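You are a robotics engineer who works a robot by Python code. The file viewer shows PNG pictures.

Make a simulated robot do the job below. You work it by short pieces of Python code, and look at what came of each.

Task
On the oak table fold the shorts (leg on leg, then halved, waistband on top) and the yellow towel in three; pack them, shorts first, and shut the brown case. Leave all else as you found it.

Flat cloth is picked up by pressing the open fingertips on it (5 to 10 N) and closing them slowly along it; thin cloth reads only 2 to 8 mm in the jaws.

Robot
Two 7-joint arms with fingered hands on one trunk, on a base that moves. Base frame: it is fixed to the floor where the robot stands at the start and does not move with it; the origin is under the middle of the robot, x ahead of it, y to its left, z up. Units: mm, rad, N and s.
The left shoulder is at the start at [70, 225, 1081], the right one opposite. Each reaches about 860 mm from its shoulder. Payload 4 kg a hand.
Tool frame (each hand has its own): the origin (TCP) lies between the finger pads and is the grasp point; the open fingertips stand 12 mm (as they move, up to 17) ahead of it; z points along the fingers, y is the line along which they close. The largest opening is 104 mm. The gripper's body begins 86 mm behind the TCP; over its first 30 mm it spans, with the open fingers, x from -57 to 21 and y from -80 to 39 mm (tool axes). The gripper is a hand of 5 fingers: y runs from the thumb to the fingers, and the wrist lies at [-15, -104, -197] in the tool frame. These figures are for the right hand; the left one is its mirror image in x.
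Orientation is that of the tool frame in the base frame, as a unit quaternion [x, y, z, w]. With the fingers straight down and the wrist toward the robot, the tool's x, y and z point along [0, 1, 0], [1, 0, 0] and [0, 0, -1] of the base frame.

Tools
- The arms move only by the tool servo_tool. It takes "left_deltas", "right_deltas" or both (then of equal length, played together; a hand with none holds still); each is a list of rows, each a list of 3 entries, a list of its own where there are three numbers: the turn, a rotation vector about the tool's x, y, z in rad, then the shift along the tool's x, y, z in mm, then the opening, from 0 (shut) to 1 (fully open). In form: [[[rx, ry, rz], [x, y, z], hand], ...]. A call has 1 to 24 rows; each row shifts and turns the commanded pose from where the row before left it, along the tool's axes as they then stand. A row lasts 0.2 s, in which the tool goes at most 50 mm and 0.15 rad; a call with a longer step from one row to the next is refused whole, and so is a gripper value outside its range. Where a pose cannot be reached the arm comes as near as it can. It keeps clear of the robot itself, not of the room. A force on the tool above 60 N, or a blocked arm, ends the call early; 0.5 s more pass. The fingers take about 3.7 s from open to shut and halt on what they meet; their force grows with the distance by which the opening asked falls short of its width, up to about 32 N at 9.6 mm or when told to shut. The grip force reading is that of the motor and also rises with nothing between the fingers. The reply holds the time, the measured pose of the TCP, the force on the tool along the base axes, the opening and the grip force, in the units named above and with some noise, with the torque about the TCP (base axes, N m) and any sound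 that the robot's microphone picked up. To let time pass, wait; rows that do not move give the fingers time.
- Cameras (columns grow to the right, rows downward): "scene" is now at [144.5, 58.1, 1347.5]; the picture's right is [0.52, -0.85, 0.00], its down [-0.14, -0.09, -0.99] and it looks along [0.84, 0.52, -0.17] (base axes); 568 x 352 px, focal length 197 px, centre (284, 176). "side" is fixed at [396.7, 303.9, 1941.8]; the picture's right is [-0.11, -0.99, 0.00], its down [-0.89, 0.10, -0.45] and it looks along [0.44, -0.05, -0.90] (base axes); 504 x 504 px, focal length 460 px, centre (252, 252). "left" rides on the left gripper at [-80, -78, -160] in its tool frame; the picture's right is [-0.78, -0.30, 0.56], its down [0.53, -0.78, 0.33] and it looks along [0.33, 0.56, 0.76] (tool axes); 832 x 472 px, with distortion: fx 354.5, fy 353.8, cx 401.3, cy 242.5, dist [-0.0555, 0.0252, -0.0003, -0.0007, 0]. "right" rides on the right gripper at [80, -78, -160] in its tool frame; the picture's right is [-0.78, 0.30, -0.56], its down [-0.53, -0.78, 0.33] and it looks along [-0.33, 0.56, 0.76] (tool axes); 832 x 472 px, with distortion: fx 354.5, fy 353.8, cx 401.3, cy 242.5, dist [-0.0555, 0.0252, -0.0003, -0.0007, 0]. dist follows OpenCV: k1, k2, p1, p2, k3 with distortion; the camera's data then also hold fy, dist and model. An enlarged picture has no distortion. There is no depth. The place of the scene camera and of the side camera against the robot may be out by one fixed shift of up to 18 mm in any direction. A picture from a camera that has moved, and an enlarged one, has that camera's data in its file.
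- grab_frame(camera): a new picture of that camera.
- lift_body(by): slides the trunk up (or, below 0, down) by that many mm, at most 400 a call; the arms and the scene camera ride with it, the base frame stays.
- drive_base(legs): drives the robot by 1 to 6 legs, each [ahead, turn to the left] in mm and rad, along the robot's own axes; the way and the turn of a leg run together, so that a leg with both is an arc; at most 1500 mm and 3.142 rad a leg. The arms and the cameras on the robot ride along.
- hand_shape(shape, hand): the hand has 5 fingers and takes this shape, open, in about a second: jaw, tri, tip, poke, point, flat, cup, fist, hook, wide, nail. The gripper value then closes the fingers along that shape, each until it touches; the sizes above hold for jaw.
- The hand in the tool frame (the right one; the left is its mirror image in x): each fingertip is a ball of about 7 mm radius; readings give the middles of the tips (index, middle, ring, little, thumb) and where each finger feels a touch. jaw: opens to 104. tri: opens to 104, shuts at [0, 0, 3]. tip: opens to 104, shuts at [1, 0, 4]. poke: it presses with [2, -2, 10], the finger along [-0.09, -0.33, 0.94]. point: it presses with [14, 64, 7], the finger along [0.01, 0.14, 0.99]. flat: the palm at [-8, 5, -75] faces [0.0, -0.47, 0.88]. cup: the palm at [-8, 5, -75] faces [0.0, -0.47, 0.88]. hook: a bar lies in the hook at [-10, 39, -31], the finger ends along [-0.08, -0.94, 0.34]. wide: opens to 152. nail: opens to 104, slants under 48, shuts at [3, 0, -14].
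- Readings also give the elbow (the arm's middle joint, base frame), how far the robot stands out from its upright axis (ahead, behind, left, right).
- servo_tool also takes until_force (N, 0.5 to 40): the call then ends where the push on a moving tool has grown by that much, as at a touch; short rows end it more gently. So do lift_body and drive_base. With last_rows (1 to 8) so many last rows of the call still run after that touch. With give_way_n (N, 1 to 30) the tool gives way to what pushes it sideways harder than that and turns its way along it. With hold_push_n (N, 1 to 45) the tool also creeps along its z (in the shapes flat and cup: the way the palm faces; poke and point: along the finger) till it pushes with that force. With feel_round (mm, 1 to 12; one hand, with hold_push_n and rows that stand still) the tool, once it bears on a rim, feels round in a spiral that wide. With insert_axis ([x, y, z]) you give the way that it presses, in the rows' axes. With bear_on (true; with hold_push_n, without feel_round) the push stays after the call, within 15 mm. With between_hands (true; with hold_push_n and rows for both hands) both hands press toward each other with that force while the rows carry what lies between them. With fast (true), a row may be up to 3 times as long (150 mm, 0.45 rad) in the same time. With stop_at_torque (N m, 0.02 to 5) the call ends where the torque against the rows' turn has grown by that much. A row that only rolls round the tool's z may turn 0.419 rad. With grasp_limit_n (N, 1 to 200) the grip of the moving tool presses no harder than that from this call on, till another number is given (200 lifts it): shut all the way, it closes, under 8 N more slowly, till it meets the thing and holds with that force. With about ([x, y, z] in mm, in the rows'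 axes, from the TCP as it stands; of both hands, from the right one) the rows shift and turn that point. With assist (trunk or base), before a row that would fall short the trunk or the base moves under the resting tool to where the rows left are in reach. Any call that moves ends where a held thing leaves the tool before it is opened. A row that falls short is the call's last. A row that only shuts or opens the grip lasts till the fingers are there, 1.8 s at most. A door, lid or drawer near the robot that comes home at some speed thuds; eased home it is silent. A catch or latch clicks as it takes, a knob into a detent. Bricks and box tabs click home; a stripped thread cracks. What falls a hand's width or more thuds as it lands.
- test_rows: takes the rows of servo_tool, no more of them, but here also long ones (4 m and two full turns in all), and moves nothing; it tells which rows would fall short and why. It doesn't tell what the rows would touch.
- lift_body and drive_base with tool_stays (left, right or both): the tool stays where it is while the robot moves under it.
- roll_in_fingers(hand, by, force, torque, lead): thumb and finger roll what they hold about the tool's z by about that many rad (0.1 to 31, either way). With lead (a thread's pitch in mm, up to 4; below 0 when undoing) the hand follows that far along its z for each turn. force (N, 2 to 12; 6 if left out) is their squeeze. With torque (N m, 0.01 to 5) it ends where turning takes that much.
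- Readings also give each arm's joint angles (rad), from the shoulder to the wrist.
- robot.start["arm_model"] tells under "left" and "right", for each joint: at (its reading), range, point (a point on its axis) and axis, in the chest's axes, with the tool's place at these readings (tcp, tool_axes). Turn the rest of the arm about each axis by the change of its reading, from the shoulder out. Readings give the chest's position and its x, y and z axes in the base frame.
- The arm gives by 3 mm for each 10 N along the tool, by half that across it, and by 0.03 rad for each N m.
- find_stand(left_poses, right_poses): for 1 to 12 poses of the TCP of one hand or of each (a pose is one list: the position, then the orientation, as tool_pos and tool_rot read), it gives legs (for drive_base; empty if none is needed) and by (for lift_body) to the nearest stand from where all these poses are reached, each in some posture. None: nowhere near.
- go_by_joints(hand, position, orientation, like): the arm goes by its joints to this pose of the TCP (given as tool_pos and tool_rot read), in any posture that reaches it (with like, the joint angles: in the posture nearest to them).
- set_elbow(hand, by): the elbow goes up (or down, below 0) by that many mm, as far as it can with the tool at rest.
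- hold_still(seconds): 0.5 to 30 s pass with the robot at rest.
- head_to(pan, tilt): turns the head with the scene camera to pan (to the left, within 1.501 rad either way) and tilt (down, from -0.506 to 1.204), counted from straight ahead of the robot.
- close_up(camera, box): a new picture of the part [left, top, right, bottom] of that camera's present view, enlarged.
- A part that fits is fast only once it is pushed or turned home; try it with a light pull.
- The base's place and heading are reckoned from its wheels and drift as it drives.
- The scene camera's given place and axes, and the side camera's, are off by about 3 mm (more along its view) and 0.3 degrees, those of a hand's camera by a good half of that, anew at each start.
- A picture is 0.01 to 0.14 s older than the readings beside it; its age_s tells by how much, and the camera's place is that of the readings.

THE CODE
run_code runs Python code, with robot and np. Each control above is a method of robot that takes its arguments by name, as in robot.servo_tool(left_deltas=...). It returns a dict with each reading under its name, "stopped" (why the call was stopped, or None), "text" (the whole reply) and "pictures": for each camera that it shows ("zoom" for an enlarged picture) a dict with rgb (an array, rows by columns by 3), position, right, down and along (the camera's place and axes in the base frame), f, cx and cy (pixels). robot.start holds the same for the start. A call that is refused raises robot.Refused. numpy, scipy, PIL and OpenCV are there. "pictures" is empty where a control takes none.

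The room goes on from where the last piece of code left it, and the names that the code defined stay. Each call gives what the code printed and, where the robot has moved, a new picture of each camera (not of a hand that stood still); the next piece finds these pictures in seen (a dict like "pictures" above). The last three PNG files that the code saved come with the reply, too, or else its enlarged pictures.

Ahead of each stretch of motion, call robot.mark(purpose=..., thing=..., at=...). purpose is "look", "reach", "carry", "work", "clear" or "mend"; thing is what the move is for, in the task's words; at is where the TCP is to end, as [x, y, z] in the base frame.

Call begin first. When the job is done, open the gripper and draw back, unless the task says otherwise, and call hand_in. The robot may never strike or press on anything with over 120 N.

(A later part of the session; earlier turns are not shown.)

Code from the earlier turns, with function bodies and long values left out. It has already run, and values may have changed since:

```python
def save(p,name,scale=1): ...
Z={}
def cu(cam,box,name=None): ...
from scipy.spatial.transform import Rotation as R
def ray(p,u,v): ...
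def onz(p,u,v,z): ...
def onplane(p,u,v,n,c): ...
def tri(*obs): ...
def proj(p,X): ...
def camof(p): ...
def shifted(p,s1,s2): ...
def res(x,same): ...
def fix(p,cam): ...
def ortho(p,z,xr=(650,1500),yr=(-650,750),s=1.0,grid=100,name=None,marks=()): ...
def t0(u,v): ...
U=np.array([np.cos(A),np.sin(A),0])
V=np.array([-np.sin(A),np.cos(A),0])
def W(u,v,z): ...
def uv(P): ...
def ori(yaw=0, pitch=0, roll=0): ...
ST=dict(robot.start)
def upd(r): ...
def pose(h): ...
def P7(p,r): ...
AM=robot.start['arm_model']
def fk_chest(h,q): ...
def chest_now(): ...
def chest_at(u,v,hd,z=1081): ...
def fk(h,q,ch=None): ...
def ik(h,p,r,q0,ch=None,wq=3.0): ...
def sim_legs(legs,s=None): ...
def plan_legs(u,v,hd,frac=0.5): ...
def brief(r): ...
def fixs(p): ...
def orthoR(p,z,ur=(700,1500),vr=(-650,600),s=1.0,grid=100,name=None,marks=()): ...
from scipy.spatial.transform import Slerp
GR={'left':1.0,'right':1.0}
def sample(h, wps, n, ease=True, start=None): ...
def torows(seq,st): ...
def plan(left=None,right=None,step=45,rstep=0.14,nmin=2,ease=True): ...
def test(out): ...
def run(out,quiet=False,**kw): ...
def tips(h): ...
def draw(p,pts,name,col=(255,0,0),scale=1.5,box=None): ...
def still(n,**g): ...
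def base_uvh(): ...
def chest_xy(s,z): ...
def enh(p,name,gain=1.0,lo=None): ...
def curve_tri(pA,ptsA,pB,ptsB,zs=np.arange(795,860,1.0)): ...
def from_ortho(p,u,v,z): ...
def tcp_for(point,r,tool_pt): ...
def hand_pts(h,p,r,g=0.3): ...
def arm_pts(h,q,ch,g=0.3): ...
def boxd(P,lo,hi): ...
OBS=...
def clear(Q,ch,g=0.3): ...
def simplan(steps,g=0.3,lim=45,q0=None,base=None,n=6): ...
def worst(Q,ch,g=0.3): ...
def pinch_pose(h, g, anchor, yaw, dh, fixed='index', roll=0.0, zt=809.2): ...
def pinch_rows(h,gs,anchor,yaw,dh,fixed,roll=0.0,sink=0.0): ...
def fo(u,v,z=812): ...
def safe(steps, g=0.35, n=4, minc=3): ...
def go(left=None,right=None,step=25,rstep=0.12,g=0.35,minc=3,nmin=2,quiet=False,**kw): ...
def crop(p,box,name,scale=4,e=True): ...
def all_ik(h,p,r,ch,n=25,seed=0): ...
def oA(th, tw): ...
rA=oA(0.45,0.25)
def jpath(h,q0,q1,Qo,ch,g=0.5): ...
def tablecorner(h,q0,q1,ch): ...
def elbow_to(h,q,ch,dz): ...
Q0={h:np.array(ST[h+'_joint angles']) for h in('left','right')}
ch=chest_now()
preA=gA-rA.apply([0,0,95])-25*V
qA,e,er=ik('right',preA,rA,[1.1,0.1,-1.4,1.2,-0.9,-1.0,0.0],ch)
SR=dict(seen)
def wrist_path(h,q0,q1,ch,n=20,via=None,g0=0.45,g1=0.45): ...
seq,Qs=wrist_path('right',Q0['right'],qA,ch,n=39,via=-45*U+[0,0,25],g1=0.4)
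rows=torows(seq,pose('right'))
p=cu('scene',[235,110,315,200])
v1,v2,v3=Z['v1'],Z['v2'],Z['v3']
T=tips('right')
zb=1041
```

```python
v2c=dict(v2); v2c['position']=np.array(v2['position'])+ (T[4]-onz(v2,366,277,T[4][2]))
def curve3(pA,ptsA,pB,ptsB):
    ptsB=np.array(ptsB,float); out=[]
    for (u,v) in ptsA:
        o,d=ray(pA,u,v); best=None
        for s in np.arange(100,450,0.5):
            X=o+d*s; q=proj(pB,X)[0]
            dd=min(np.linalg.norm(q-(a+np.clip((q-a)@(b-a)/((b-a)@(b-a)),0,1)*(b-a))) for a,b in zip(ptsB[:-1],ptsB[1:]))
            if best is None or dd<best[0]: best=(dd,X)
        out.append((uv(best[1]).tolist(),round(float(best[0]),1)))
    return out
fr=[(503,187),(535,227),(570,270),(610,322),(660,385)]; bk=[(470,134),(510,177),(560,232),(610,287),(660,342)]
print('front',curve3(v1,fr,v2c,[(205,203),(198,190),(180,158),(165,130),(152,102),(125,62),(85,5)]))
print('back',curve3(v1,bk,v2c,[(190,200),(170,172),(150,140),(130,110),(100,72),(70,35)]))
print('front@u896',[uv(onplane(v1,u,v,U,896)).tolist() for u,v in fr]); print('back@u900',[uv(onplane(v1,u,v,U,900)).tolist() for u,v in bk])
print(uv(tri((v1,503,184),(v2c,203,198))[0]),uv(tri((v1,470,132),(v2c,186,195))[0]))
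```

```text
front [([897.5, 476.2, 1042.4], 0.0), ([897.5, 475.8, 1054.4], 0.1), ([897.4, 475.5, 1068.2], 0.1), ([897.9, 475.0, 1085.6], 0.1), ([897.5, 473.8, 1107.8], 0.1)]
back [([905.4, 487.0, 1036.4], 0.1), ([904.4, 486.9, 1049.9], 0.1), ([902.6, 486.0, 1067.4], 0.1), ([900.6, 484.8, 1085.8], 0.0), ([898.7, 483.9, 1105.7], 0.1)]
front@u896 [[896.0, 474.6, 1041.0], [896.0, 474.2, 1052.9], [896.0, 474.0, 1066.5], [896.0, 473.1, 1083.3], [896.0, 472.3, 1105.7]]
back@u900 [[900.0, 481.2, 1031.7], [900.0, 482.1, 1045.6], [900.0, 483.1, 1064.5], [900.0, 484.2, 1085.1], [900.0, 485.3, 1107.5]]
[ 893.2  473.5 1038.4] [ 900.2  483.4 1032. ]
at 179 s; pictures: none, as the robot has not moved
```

```python
r=brief(robot.hand_shape(shape='tri',hand='right')); GR['right']=1.0
print(ST['right_fingertips'])
```

```text
t 179.8 stopped None | base [328.4, 40.1, 0.643] chest z 1248.8 | sounds []
  left uvz [567.2 316.2 729.7] F [0.8, 0.1, 0.2] w 61.0 gf 0.0 elbow [123.6 331.4 972. ] q [-0.344, 0.546, -0.614, 1.983, -0.469, -0.67, 0.915] []
  right uvz [ 828.   425.2 1022.4] F [0.1, -0.4, 6.6] w 98.4 gf 0.1 elbow [ 718.4  -27.2 1018. ] q [0.789, 0.077, -1.412, 1.304, -1.239, -0.909, 0.04] []
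[[9.1, 56.1, 3.6], [-9.1, 59.4, 4.4], [-26.1, -7.1, -50.4], [-36.1, -8.5, -56.0], [0.3, -58.7, 2.4]]
at 180 s; pictures: scene, right, side
```

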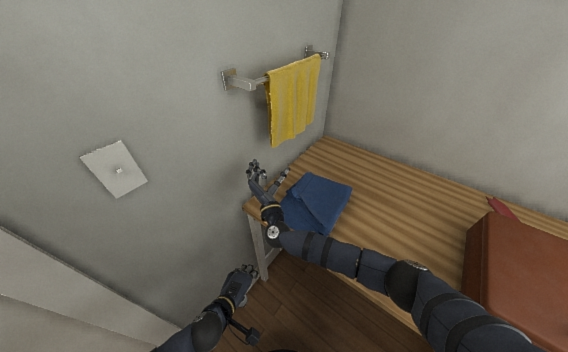

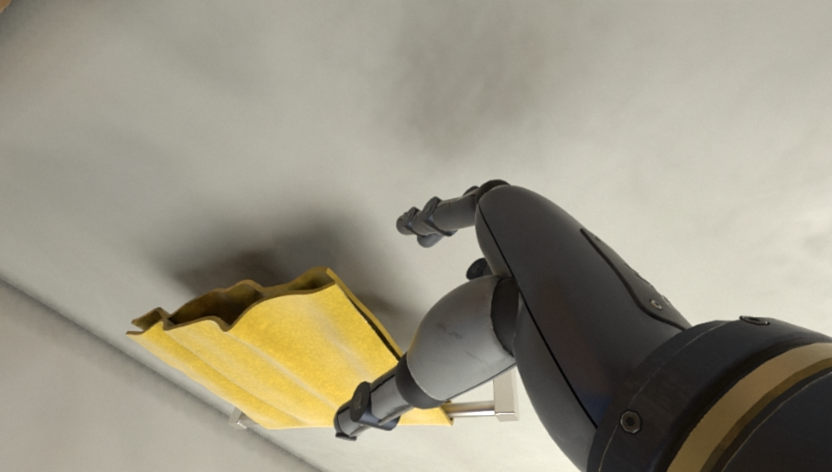

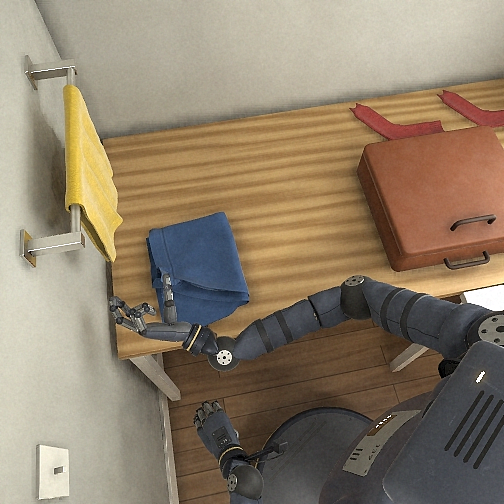

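```python
rA=oA(0.62,0.25); gop=0.36
mid_t=np.array([-9,7+52*gop,4.2])
pU=tcp_for(W(909,480.5,1021),rA,mid_t)
print(uv(pU))
robot.mark(purpose='reach',thing='yellow towel',at=list(pU+[0,0,50]))
r=go(right=[(W(865,445,1008),oA(0.55,0.25),gop),(pU,rA,gop)],step=12,nmin=12)
if r:
    print(ST['right_fingertips'],[uv(t) for t in tips('right')])
    p=cu('right',[280,200,500,400]); Z['w1']=p; save(p,'c1.png')
    p=cu('side',[85,225,145,285]); Z['w2']=fix(p,'side'); save(p,'c2.png')
```

```text
[ 916.1  454.5 1015. ]
servo base [ 330.7   11.1 1248.8] 0.555 near: {'r:towel': -8, 'r:table': 43}
    left tcp [561. 319. 730.] elb [117. 333. 972.] wr [414. 283. 895.] err 0 q [-0.34  0.55 -0.61  1.98 -0.47 -0.67  0.92]
    right tcp [ 916.  454. 1015.] elb [ 719.   27. 1059.] wr [773. 304. 931.] err 0.0 q [ 0.95 -0.04 -1.53  0.76 -1.51 -0.88  0.52]
NOT RUN: clearance
at 180 s; pictures: none, as the robot has not moved
```

```python
OBS.pop('towel')
r=go(right=[(W(865,445,1008),oA(0.55,0.25),gop),(pU,rA,gop)],step=12,nmin=12)
if r:
    print(ST['right_fingertips'],[uv(t) for t in tips('right')])
    p=cu('right',[280,200,500,400]); Z['w1']=p; save(p,'c1.png')
    p=cu('side',[85,225,145,285]); Z['w2']=fix(p,'side'); save(p,'c2.png')
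```

```text
servo base [ 330.7   11.1 1248.8] 0.555 near: {'r:table': 43}
    left tcp [561. 319. 730.] elb [117. 333. 972.] wr [414. 283. 895.] err 0 q [-0.34  0.55 -0.61  1.98 -0.47 -0.67  0.92]
    right tcp [ 916.  454. 1015.] elb [ 719.   27. 1059.] wr [773. 304. 931.] err 0.0 q [ 0.95 -0.04 -1.53  0.76 -1.51 -0.88  0.52]
t 182.7 stopped None | base [328.4, 40.1, 0.643] chest z 1248.8 | sounds []
  left uvz [567.1 316.2 729.7] F [0.9, 0.4, 0.5] w 61.0 gf 0.0 elbow [123.6 331.4 972. ] q [-0.344, 0.546, -0.614, 1.983, -0.469, -0.67, 0.915] []
  right uvz [ 916.1  455.1 1015.7] F [0.7, 0.0, 4.6] w 36.6 gf 0.1 elbow [ 721.1   25.7 1057. ] q [0.944, -0.056, -1.518, 0.75, -1.534, -0.878, 0.51] []
   ["right joints allow a turn about the tool's z of: [0.349, -1.047]"]
[[9.4, 26.3, 4.0], [-8.2, 25.7, 3.6], [-25.1, -7.6, -54.8], [-36.2, -8.0, -62.3], [0.5, -26.7, 3.5]] [array([ 919.4,  481.6, 1006.6]), array([ 908.9,  480.9, 1020.7]), array([ 860. ,  434.1, 1006. ]), array([ 847.7,  431.8, 1010.8]), array([ 924.6,  430.2, 1021.1])]
at 183 s; pictures: scene, right, side, c1.png, c2.png
```

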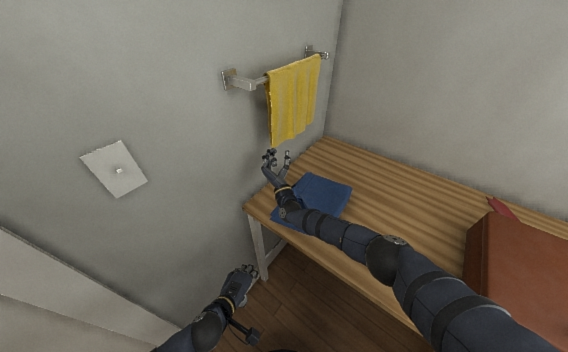

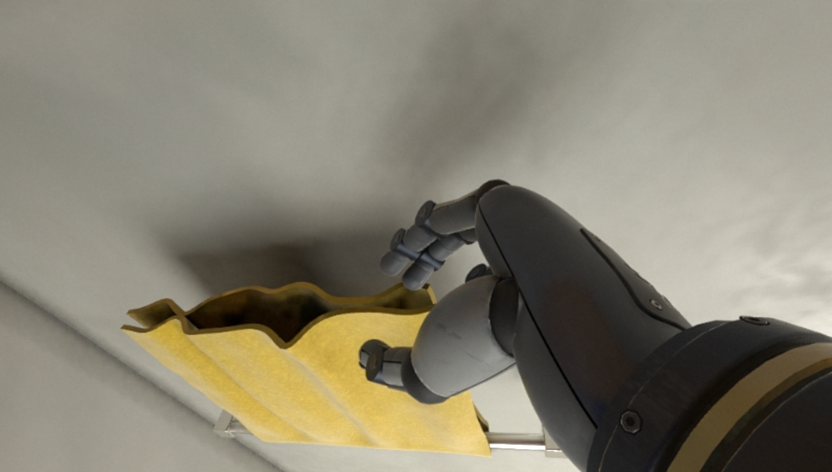

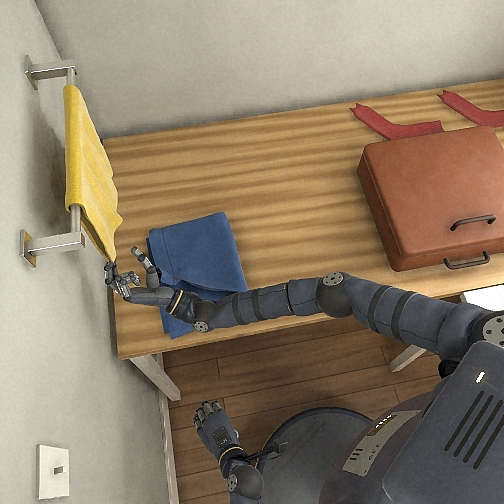

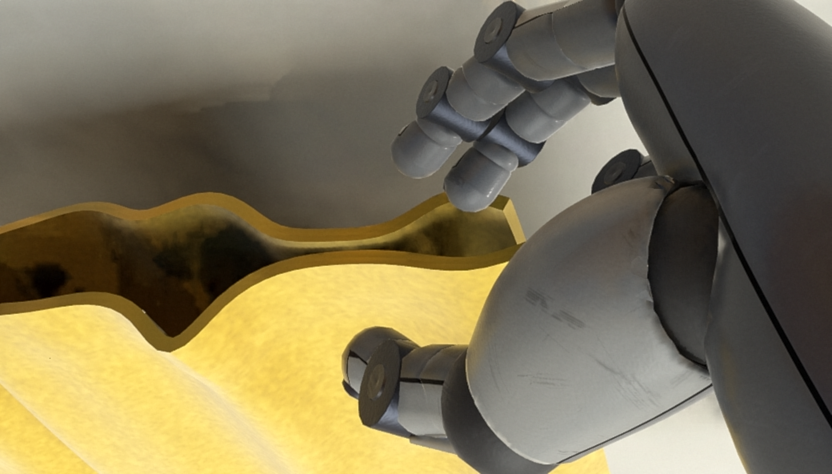

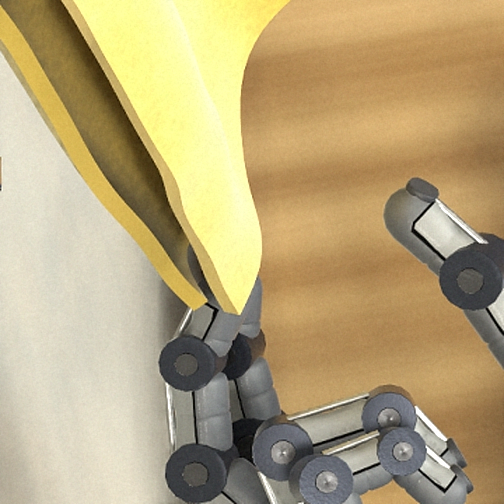

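```python
w1=Z['w1']; T=tips('right')
print('back corner',uv(tri((v1,470,132),(w1,506,203))[0]),'back bulge',uv(tri((v1,435,130),(w1,462,197))[0]),'crest1',uv(tri((v1,76,370),(w1,171,344))[0]),'neck back',uv(tri((v1,215,212),(w1,282,233))[0]),'bulge2',uv(tri((v1,160,181),(w1,212,198))[0]))
pts=[T[1]+[0,0,d] for d in (0,8,16,24)]+[T[0]+[0,0,d] for d in (0,14,22,30,38)]
draw(w1,pts,'c1.png',scale=2,box=(330,100,600,320))
print('front',[tuple(uv(onz(w1,u,v,1040))[:2].round(0).tolist()) for u,v in ((510,252),(470,262),(420,259),(370,256),(320,259))])
print('back',[tuple(uv(onz(w1,u,v,1035))[:2].round(0).tolist()) for u,v in ((506,203),(462,197),(430,206),(400,226),(350,234))])
```

```text
back corner [ 904.   485.5 1035. ] back bulge [ 918.1  492.6 1038.5] crest1 [ 995.9  448.4 1041.1] neck back [ 969.4  479.9 1034.7] bulge2 [1002.1  499.5 1038.3]
front [(903.0, 472.0), (914.0, 470.0), (928.0, 472.0), (943.0, 474.0), (958.0, 474.0)]
back [(904.0, 485.0), (917.0, 488.0), (926.0, 486.0), (933.0, 480.0), (948.0, 478.0)]
at 183 s; pictures: c1.png
```

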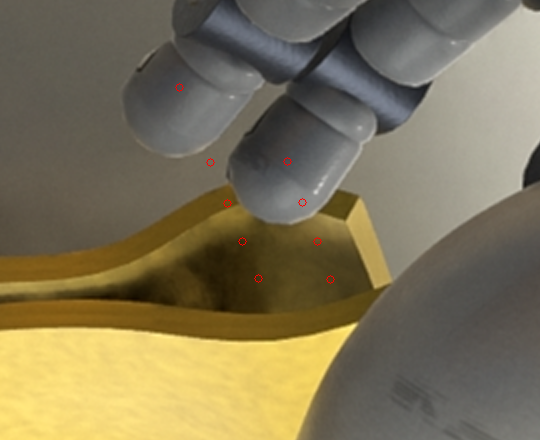

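```python
pr,rr=pose('right')
r=run(plan(right=[(pr+2*U+[0,0,22],rr,gop),(pr+6*U-2*V+[0,0,50],rr,gop)],step=6))
print([uv(t) for t in tips('right')])
p=cu('right',[280,170,500,400]); Z['w1']=p; save(p,'c1.png')
p=cu('side',[80,215,150,285]); Z['w2']=fix(p,'side'); save(p,'c2.png')
p=cu('scene',[235,100,315,170]); save(p,'c3.png')
```

```text
t 185.2 stopped None | base [328.4, 40.1, 0.643] chest z 1248.8 | sounds []
  left uvz [567.2 316.2 729.7] F [0.9, 0.3, 0.4] w 61.0 gf 0.1 elbow [123.6 331.4 972. ] q [-0.344, 0.546, -0.614, 1.983, -0.469, -0.67, 0.915] []
  right uvz [ 923.1  452.4 1066.2] F [0.6, -1.0, 5.4] w 36.6 gf 0.2 elbow [ 744.4    5.6 1067. ] q [0.981, 0.033, -1.436, 0.96, -1.433, -0.798, 0.335] []
   ["right joints allow a turn about the tool's z of: [0.524, -1.396]"]
[array([ 926.4,  478.9, 1057.1]), array([ 915.9,  478.2, 1071.2]), array([ 867. ,  431.4, 1056.6]), array([ 854.7,  429.1, 1061.4]), array([ 931.6,  427.4, 1071.6])]
at 185 s; pictures: scene, right, side, c1.png, c2.png, c3.png
```

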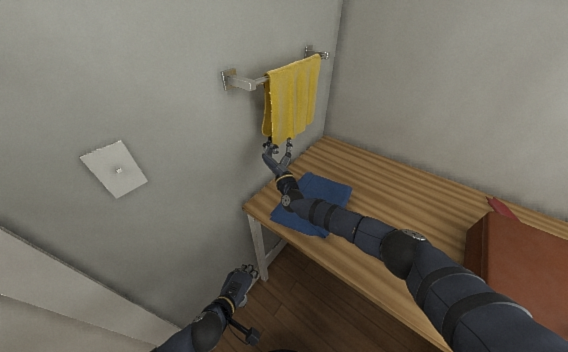

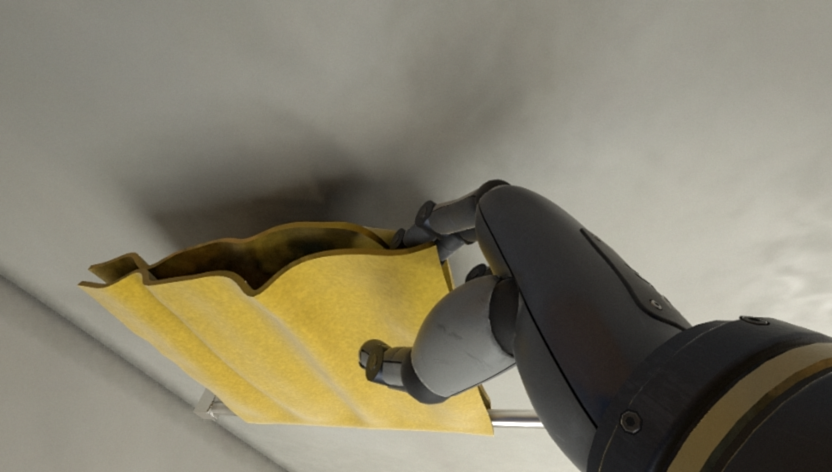

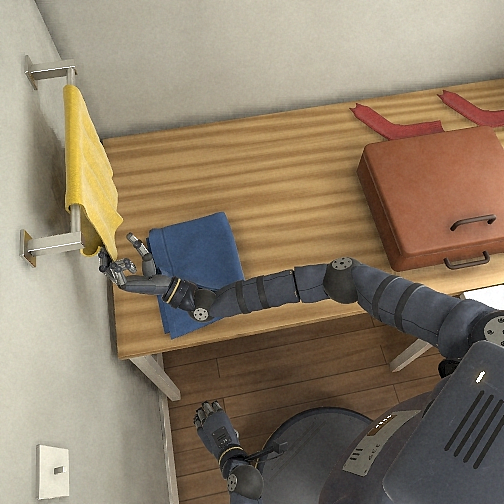

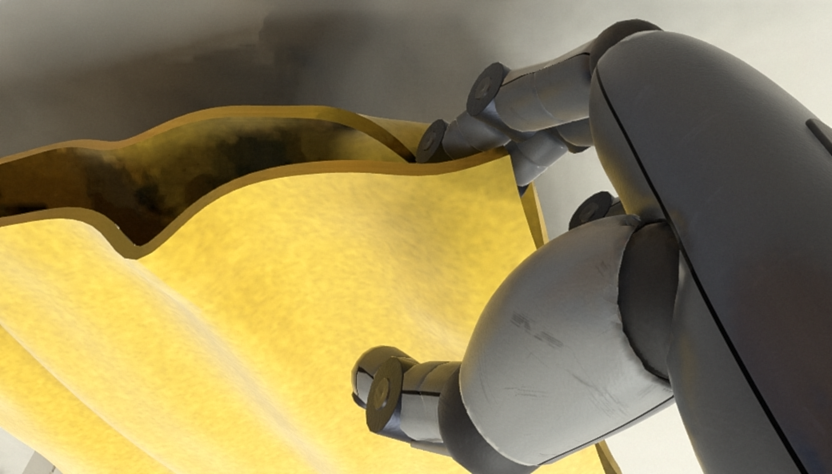

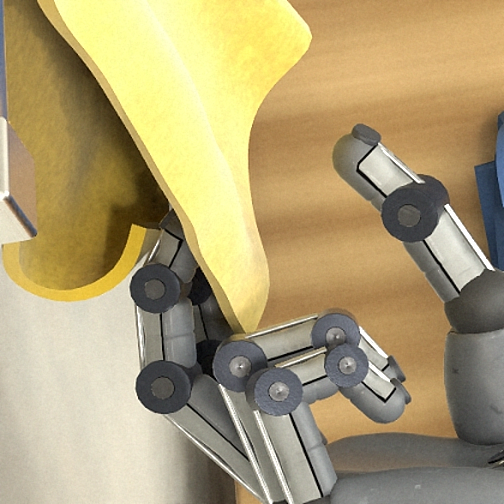

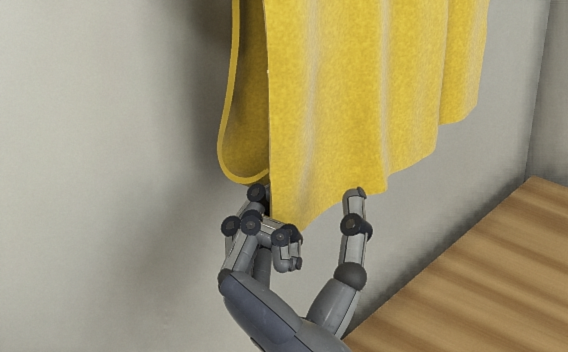

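```python
pr,rr=pose('right')
r=run(plan(right=[(pr-45*V+[0,0,-2],rr,gop)],step=8))
p=cu('right',[280,170,500,400]); Z['w1']=p; save(p,'c1.png')
p=cu('side',[80,205,170,295]); Z['w2']=fix(p,'side'); save(p,'c2.png')
p=cu('scene',[240,100,330,180]); save(p,'c3.png')
```

```text
t 187.3 stopped None | base [328.4, 40.1, 0.643] chest z 1248.4 | sounds []
  left uvz [567.2 316.1 729.7] F [0.5, 0.5, 0.3] w 61.0 gf 0.1 elbow [123.6 331.4 972. ] q [-0.344, 0.546, -0.614, 1.984, -0.469, -0.672, 0.913] []
  right uvz [ 922.5  407.8 1063.7] F [1.3, 0.4, 8.0] w 36.6 gf 0.0 elbow [ 764.2  -42.3 1059. ] q [0.946, 0.188, -1.443, 1.183, -1.381, -0.824, 0.248] []
   ["right joints allow a turn about the tool's z of: [0.873, -1.745]"]
at 188 s; pictures: scene, right, side, c1.png, c2.png, c3.png
```

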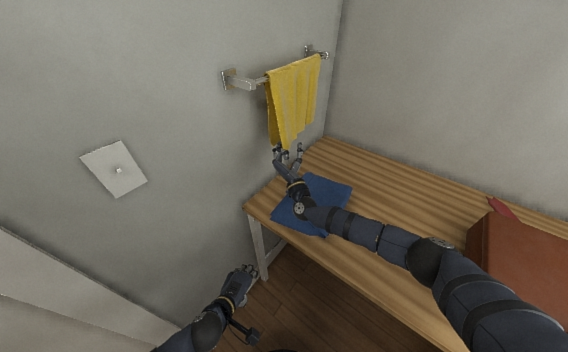

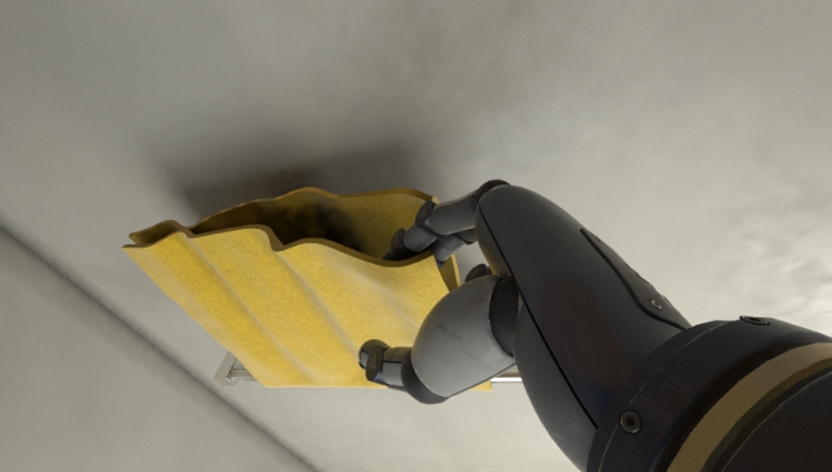

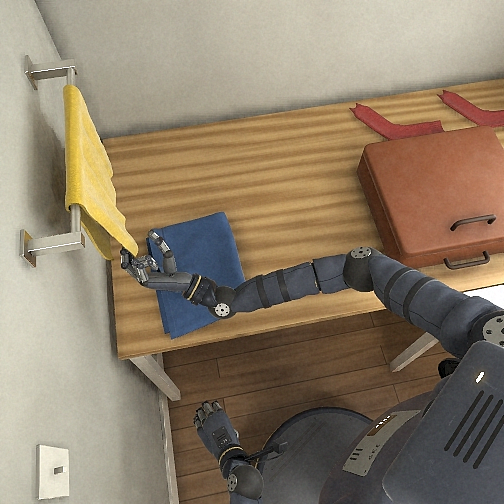

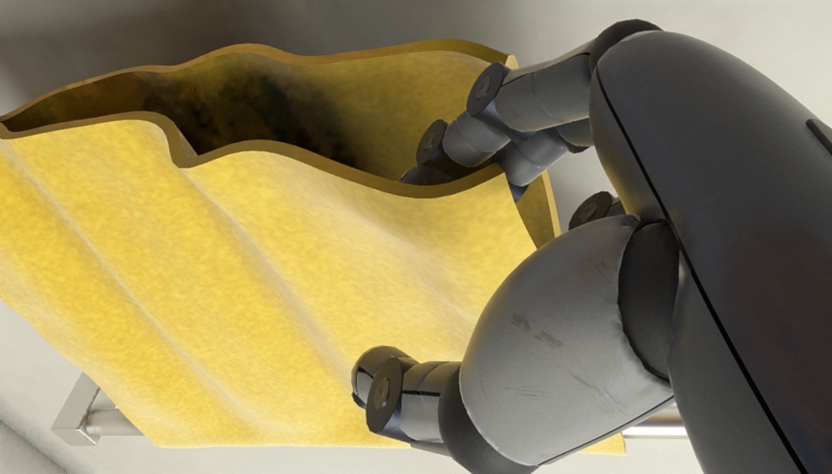

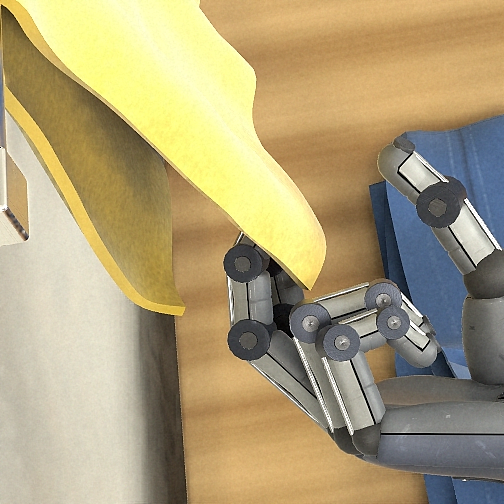

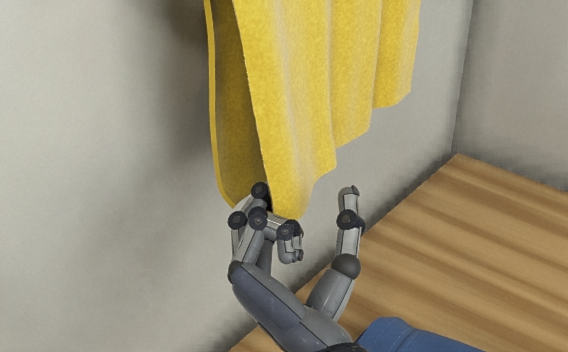

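```python
pr,rr=pose('right')
robot.mark(purpose='reach',thing='yellow towel',at=list(pr+[0,0,6]))
o=plan(right=[(pr+8*V+[0,0,7]+2*U,rr,0.0)],step=10,nmin=8); o['right']+=still(2,right=0)['right']
r=run(o); print(ST['right_fingertips'])
p=cu('right',[280,170,500,400]); save(p,'c1.png')
p=cu('side',[80,205,170,295]); save(p,'c2.png')
```

```text
t 191.1 stopped None | base [328.4, 40.1, 0.643] chest z 1248.4 | sounds []
  left uvz [567.2 316.2 729.7] F [0.7, 0.5, 0.5] w 61.0 gf 0.1 elbow [123.6 331.4 972. ] q [-0.344, 0.546, -0.614, 1.984, -0.469, -0.672, 0.913] []
  right uvz [ 925.   415.7 1070.4] F [0.8, -1.0, 4.8] w 0.0 gf 32.0 elbow [ 763.9  -35.3 1062. ] q [0.96, 0.169, -1.436, 1.159, -1.375, -0.81, 0.25] []
   ["right joints allow a turn about the tool's z of: [0.873, -1.745]"]
[[9.3, -0.4, 4.7], [-8.5, 2.0, 5.1], [-24.6, -6.0, -63.9], [-35.8, -7.1, -68.6], [-1.2, -7.1, 4.2]]
at 191 s; pictures: scene, right, side, c1.png, c2.png
```

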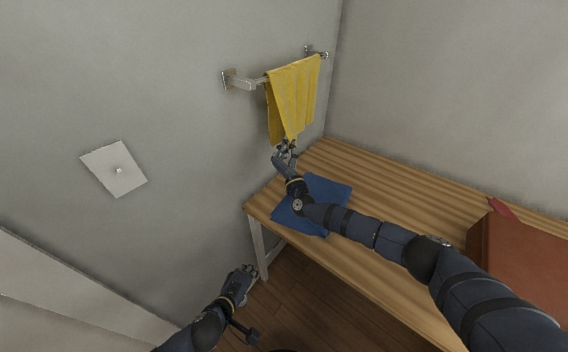

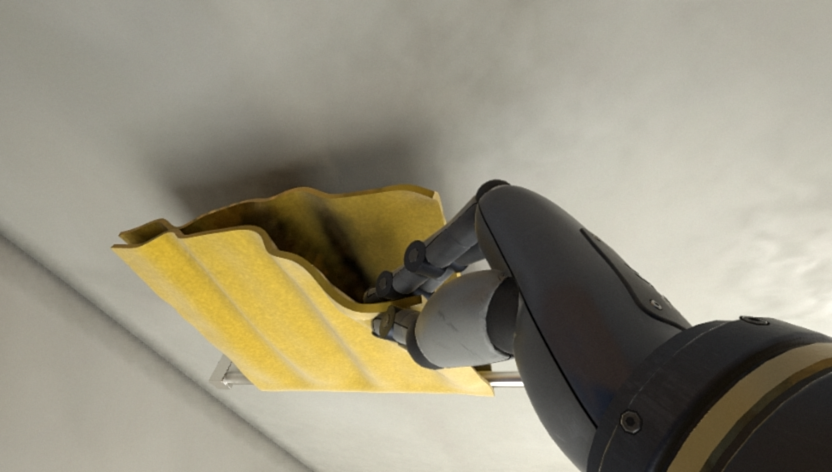

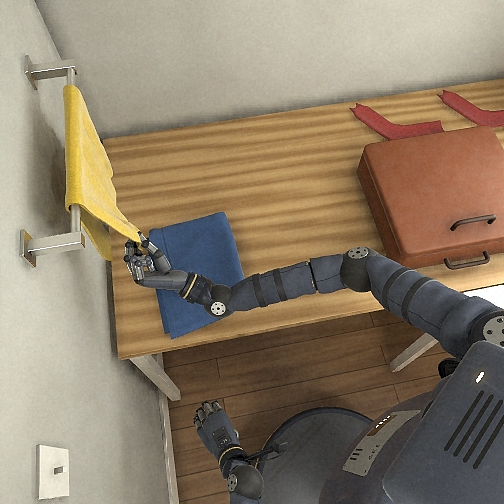

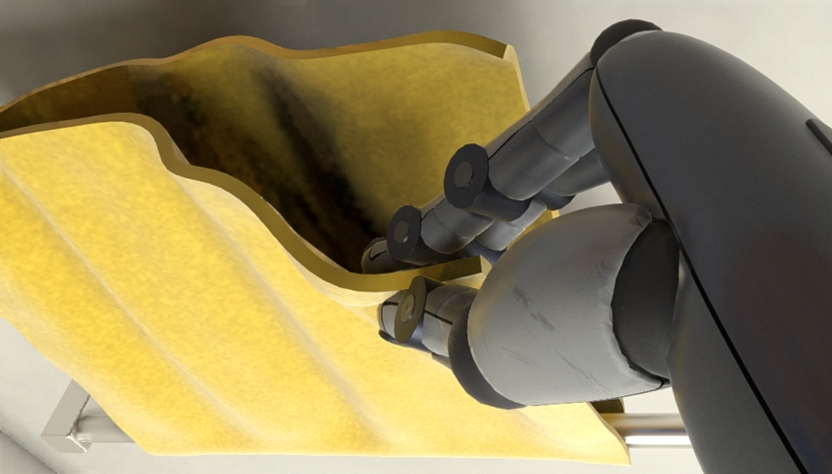

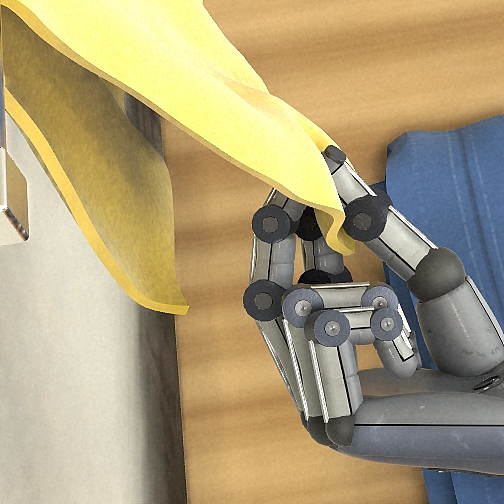

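```python
pr,rr=pose('right')
rE=ori(0.75,0.65,0.1)
sl=Slerp([0,1],R.concatenate([rr,rE])); print((rr.inv()*rE).magnitude())
wr=[(W(928,320,1120),sl(0.15),0),(W(932,240,1250),sl(0.55),0),(W(935,200,1420),rE,0)]
for w in wr: print(uv(w[1].apply([0,0,100])),uv(w[1].apply([0,100,0])))
print(safe([('servo',{'right':wr}),('drive',[0,-0.42],'')],n=5))
```

```text
2.2146452976057156
[92.  18.  34.8] [-21.7  97.4   7.1]
[ 92.1  18.7 -34.2] [ 3.5 83.4 55. ]
[ 37.3  48.4 -79.2] [58.2 54.3 60.5]
servo base [ 330.7   11.1 1248.4] 0.555 near: {}
    left tcp [561. 320. 730.] elb [117. 333. 972.] wr [414. 283. 895.] err 0 q [-0.34  0.55 -0.61  1.98 -0.47 -0.67  0.91]
    right tcp [ 935.  200. 1420.] elb [ 836.  -97. 1233.] wr [ 811.   38. 1512.] err 0.0 q [ 1.46  0.44 -0.41  1.75  0.72 -1.6   0.48]
drive base [ 330.7   11.1 1248.4] 0.135 near: {'l:table': 41}
    left tcp [666. 199. 730.] elb [267. 392. 972.] wr [517. 226. 895.] err 0 q [-0.34  0.55 -0.61  1.98 -0.47 -0.67  0.91]
    right tcp [ 960.  -63. 1420.] elb [ 747. -294. 1233.] wr [ 780. -161. 1512.] err 0 q [ 1.46  0.44 -0.41  1.75  0.72 -1.6   0.48]
True
at 191 s; pictures: none, as the robot has not moved
```

```python
robot.mark(purpose='carry',thing='yellow towel',at=list(W(960,-63,1420)))
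r=go(right=wr,step=28,rstep=0.12)
```

```text
servo base [ 330.7   11.1 1248.4] 0.555 near: {}
    left tcp [561. 320. 730.] elb [117. 333. 972.] wr [414. 283. 895.] err 0 q [-0.34  0.55 -0.61  1.98 -0.47 -0.67  0.91]
    right tcp [ 935.  200. 1420.] elb [ 836.  -99. 1234.] wr [ 811.   38. 1512.] err 0.1 q [ 1.46  0.44 -0.42  1.75  0.72 -1.6   0.49]
t 198.8 stopped None | base [328.4, 40.1, 0.643] chest z 1247.5 | sounds []
  left uvz [567.2 316.3 729.7] F [0.7, 0.5, 0.5] w 61.0 gf 0.1 elbow [123.6 331.4 971. ] q [-0.344, 0.548, -0.614, 1.988, -0.468, -0.674, 0.913] []
  right uvz [ 935.7  199.9 1420.6] F [0.7, 1.6, 0.5] w 0.0 gf 31.9 elbow [ 837.9  -84.  1228. ] q [1.447, 0.38, -0.367, 1.759, 0.663, -1.648, 0.457] []
   ["right joints allow a turn about the tool's z of: [2.793, -2.269]"]
at 199 s; pictures: scene, right, side
```

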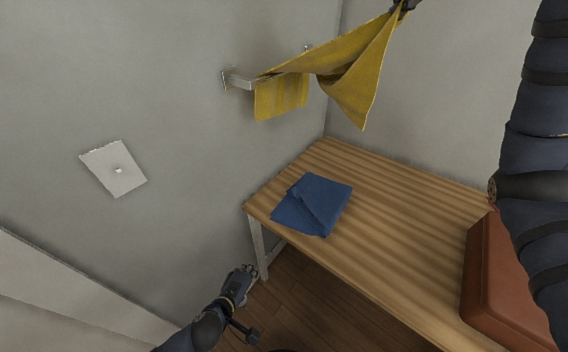

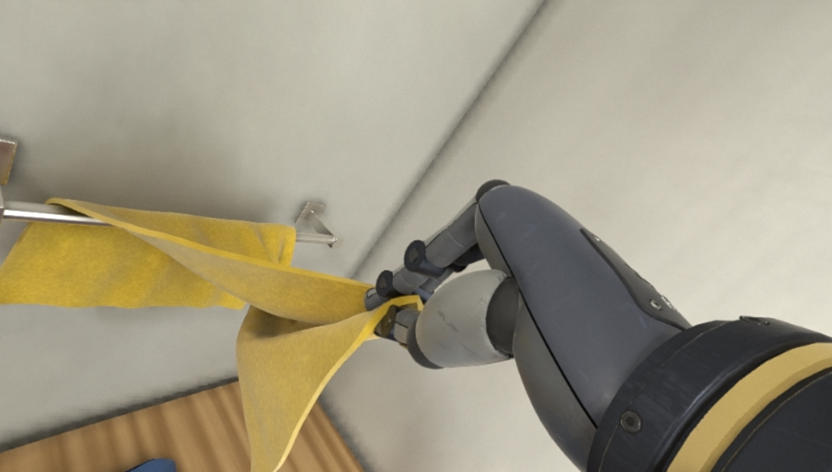

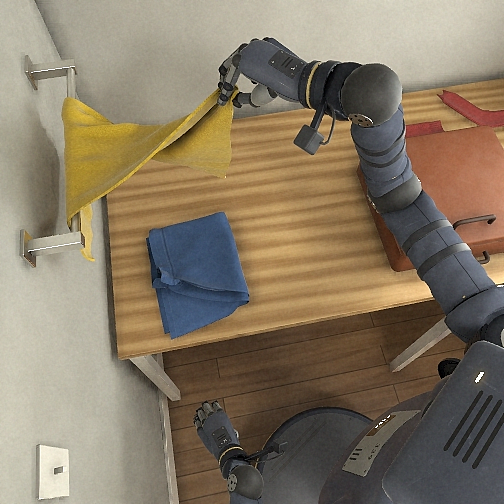

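```python
P={}
for c in ['scene','side','right']:
    P[c]=robot.grab_frame(camera=c)['pictures'][c]
from PIL import Image
Image.fromarray(P['scene']['rgb']).resize((1136,704),Image.LANCZOS).save('s1.png')
Image.fromarray(P['side']['rgb']).resize((1008,1008),Image.LANCZOS).save('s2.png')
Image.fromarray(P['right']['rgb']).save('s3.png')
print(ST['right_tool_pos'],ST['right_fingertips'],ST.get('right_opening'))
print(list(ST.keys()))
```

```text
[914.5, 281.4, 1420.6] [[8.9, -0.3, 2.8], [-8.5, 2.0, 5.1], [-25.2, -3.8, -65.7], [-37.0, -6.0, -71.0], [-2.4, -8.1, 3.0]] None
['stopped', 'text', 'time', 'left_tool_pos', 'left_tool_rot', 'left_contact_force', 'left_wrist_torque', 'left_grip_width', 'left_grasp_force', 'left_shape', 'left_fingertips', 'left_joint angles', 'left_elbow', 'right_tool_pos', 'right_tool_rot', 'right_contact_force', 'right_wrist_torque', 'right_grip_width', 'right_grasp_force', 'right_shape', 'right_fingertips', 'right_joint angles', 'right_elbow', 'trunk travel left (down, up)', 'robot x, y, heading', 'stands out', 'chest position', 'chest axes', 'head pan, tilt', 'pictures', 'arm_model', "left joints allow a turn about the tool's z of", "right joints allow a turn about the tool's z of", 'left_mean force', 'right_mean force', 'left_touch']
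at 200 s; pictures: s1.png, s2.png, s3.png
```

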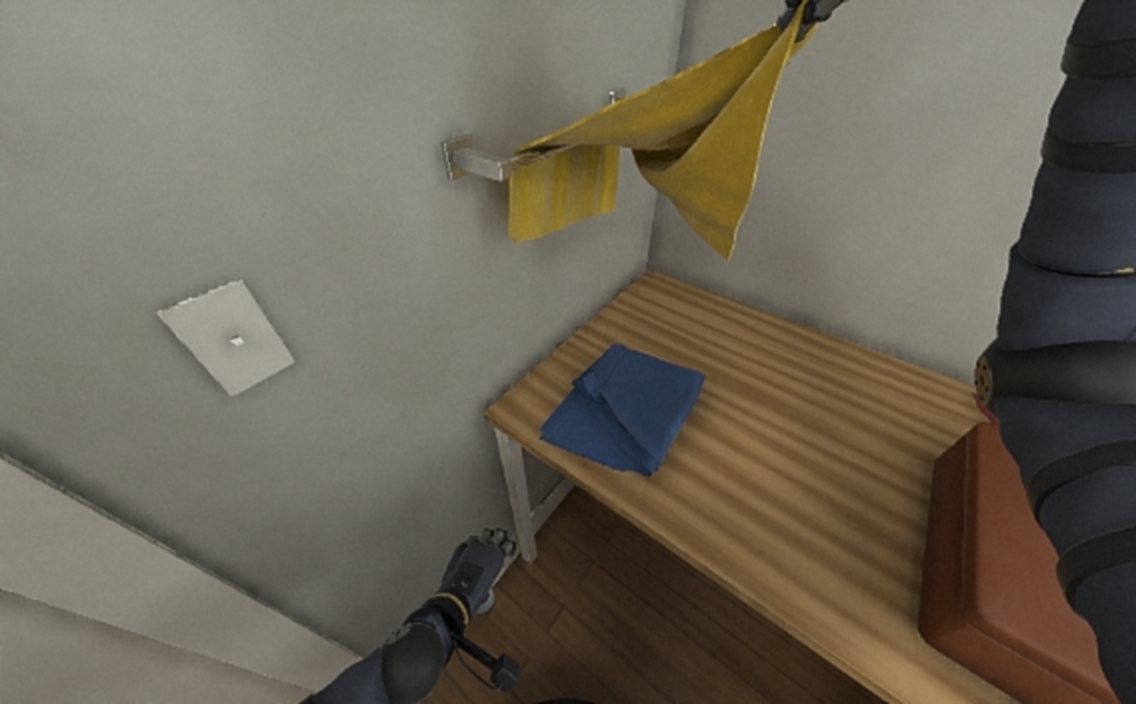

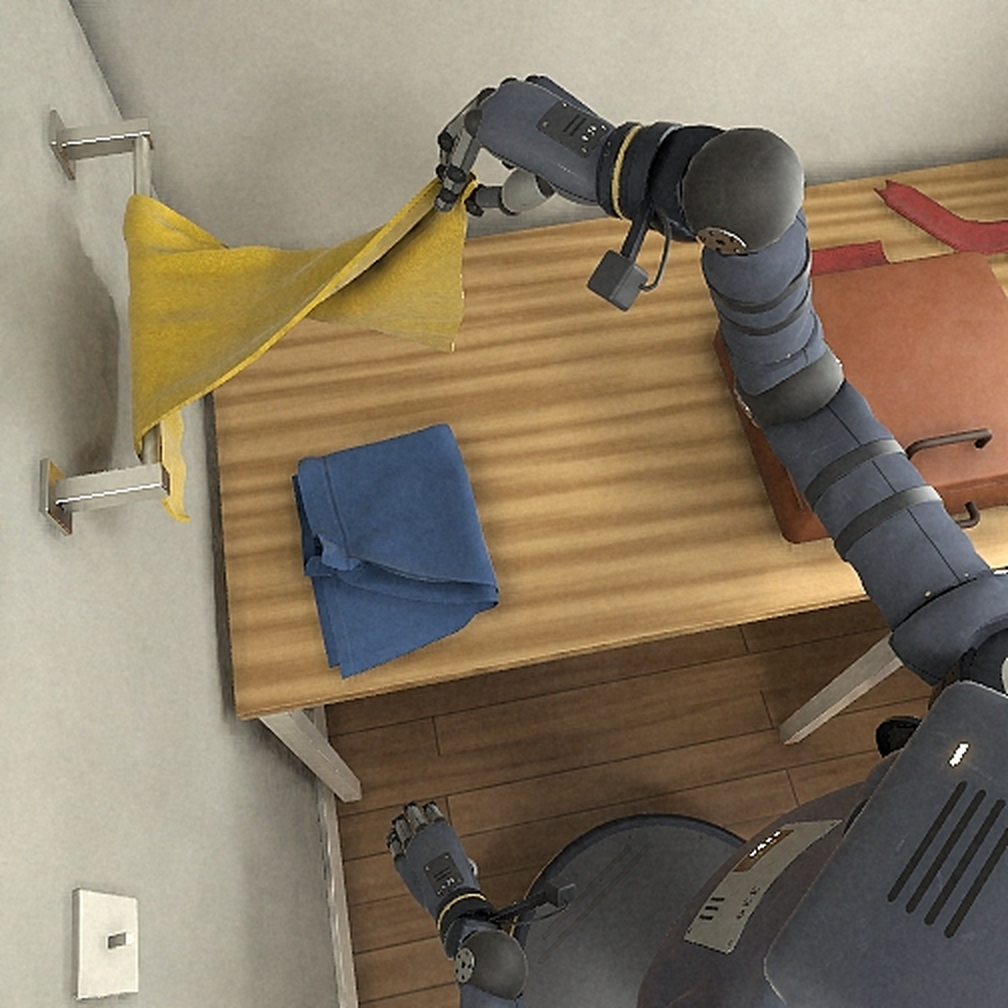

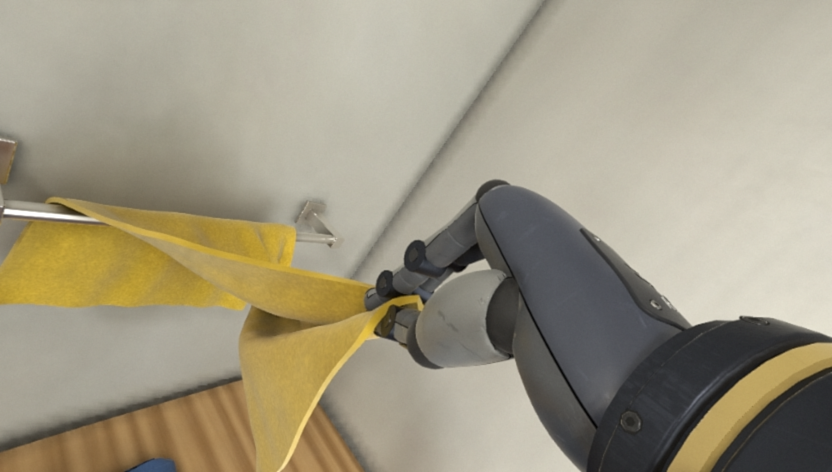

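```python
a=cu('scene',[300,0,420,140],'b1')
b=cu('side',[130,70,260,200],'b2')
print(a['rgb'].shape,b['rgb'].shape)
print(tri((fixs(P['scene']),364,130),(fix(P['side'],'side'),226.5,176)))
X,_=tri((fixs(P['scene']),364,130),(fix(P['side'],'side'),226.5,176)); print(uv(X))
```

```text
(352, 568, 3) (504, 504, 3)
(array([ 957.9,  291.8, 1161.4]), [2.0, 2.0])
[ 979.8  206.5 1161.4]
at 200 s; pictures: b1.png, b2.png
```

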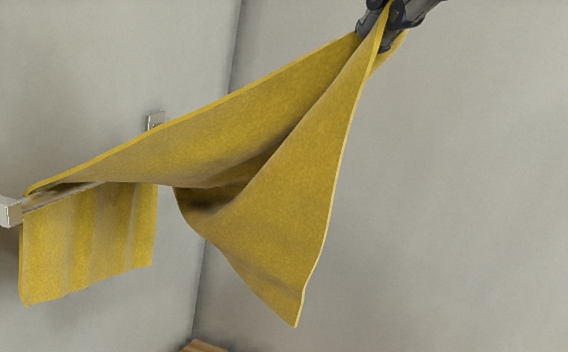

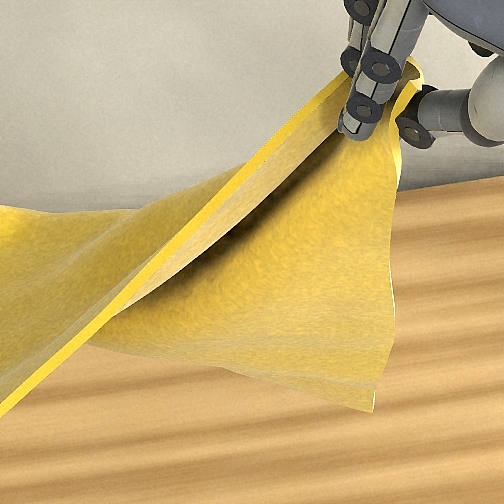

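```python
pa=fixs(Z['b1']); pb=fix(Z['b2'],'side')
def curveL(pA,ptsA,pB,ptsB,s0=400,s1=1200):
    ptsB=np.array(ptsB,float); out=[]
    for (u,v) in ptsA:
        o,d=ray(pA,u,v); best=None
        for s in np.arange(s0,s1,1.0):
            X=o+d*s; q=proj(pB,X)[0]
            dd=min(np.linalg.norm(q-(a+np.clip((q-a)@(b-a)/((b-a)@(b-a)),0,1)*(b-a))) for a,b in zip(ptsB[:-1],ptsB[1:]))
            if best is None or dd<best[0]: best=(dd,X)
        out.append((uv(best[1]).tolist(),round(float(best[0]),1)))
    return out
X,e=tri((pa,296,326),(pb,374,411)); print('B',uv(X),e)
for r in curveL(pa,[(304,288),(323,250),(333,200),(338,150),(355,100),(375,50)],pb,[(374,411),(376,385),(391,345),(394,310),(389,240),(398,180),(400,130)]): print('short',r)
for r in curveL(pa,[(275,312),(250,292),(225,262),(200,238),(183,215)],pb,[(374,411),(330,402),(230,370),(150,355),(90,343)]): print('long',r)
print(np.round(AM['left']['range'],2))
```

```text
B [ 979.6  205.7 1162.6] [3.0, 3.0]
short ([966.1, 203.5, 1213.0], 0.3)
short ([964.5, 196.7, 1253.6], 0.2)
short ([949.7, 198.2, 1301.2], 0.1)
short ([927.7, 200.9, 1342.7], 0.3)
short ([923.6, 198.5, 1375.8], 0.0)
short ([924.4, 195.4, 1404.5], 0.4)
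long ([980.7, 229.1, 1171.8], 0.3)
long ([1004.3, 269.7, 1174.0], 0.2)
long ([1000.6, 305.2, 1201.7], 0.3)
long ([1003.8, 342.2, 1219.7], 0.3)
long ([967.6, 348.9, 1253.6], 24.3)
[[-1.15  2.97]
 [-0.4   2.57]
 [-2.57  2.57]
 [ 0.03  2.51]
 [-2.86  2.86]
 [-2.01  2.01]
 [-3.    3.  ]]
at 200 s; pictures: none, as the robot has not moved
```

```python
ok=safe([('drive',[0,-0.42],'')])
print(ok)
if ok:
    robot.mark(purpose='carry',thing='yellow towel',at=[float(x) for x in W(960,-63,1420)])
    r=robot.drive_base(legs=[[0,-0.42]]); upd(r); brief(r)
    print(base_uvh(), uv(pose('right')[0]))
```

```text
drive base [ 330.7   11.1 1247.5] 0.135 near: {'l:table': 41}
    left tcp [667. 199. 730.] elb [267. 393. 971.] wr [517. 226. 895.] err 0 q [-0.34  0.55 -0.61  1.99 -0.47 -0.67  0.91]
    right tcp [ 956.  -56. 1421.] elb [ 752. -276. 1228.] wr [ 777. -154. 1513.] err 0 q [ 1.45  0.38 -0.37  1.76  0.66 -1.65  0.46]
True
t 202.0 stopped None | base [335.0, 39.8, 0.21] chest z 1247.4 | sounds []
  left uvz [674.8 193.3 729.1] F [1.7, -0.2, 0.8] w 61.0 gf 0.1 elbow [277.4 390.1 971. ] q [-0.344, 0.548, -0.614, 1.986, -0.466, -0.674, 0.911] []
  right uvz [ 961.1  -64.7 1419.6] F [1.2, 1.3, 1.7] w 0.0 gf 31.9 elbow [ 755.  -283.5 1227. ] q [1.445, 0.38, -0.368, 1.763, 0.663, -1.648, 0.457] []
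(np.float64(337.2), np.float64(10.2), 0.122) [ 961.1  -64.7 1419.6]
at 202 s; pictures: scene, right, left, side
```

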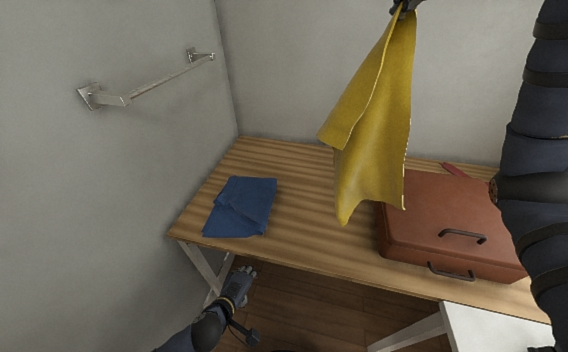

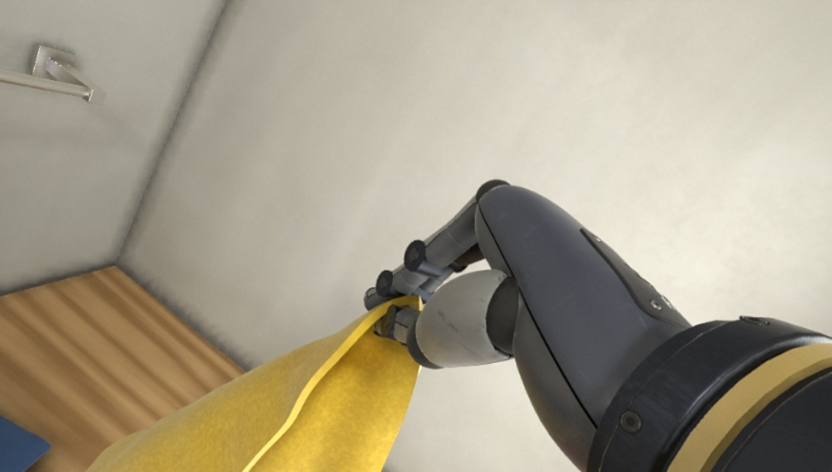

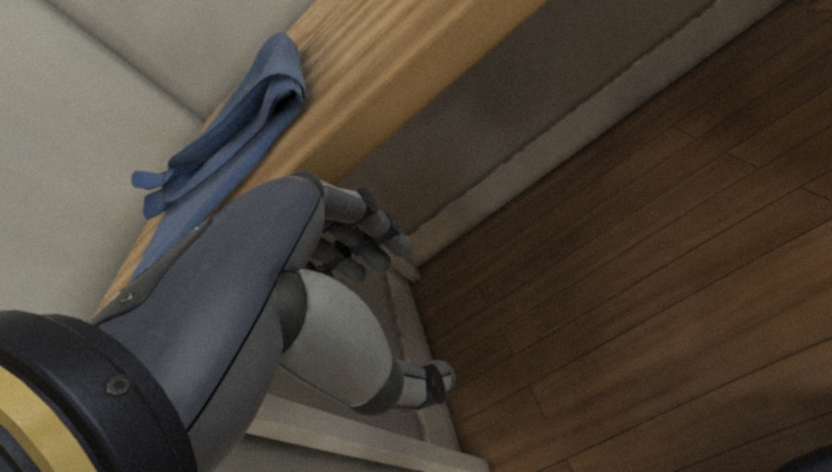

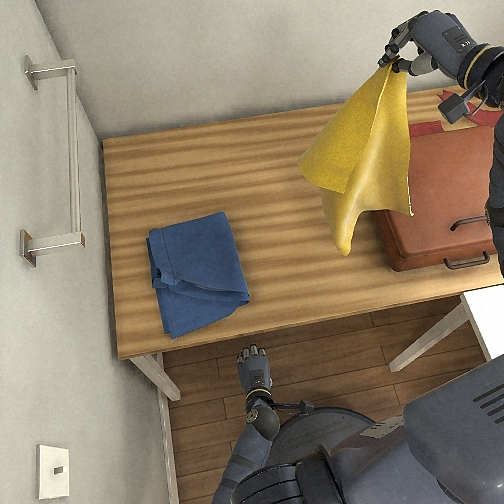

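```python
r=robot.hold_still(seconds=1.5); upd(r)
a=cu('scene',[270,0,470,240],'b1')
b=cu('side',[260,50,470,270],'b2')
c=robot.grab_frame(camera='right')['pictures']['right']; Z['b3']=c; save(c,'b3.png')
```

```text
at 207 s; pictures: scene, side, b1.png, b2.png, b3.png
```

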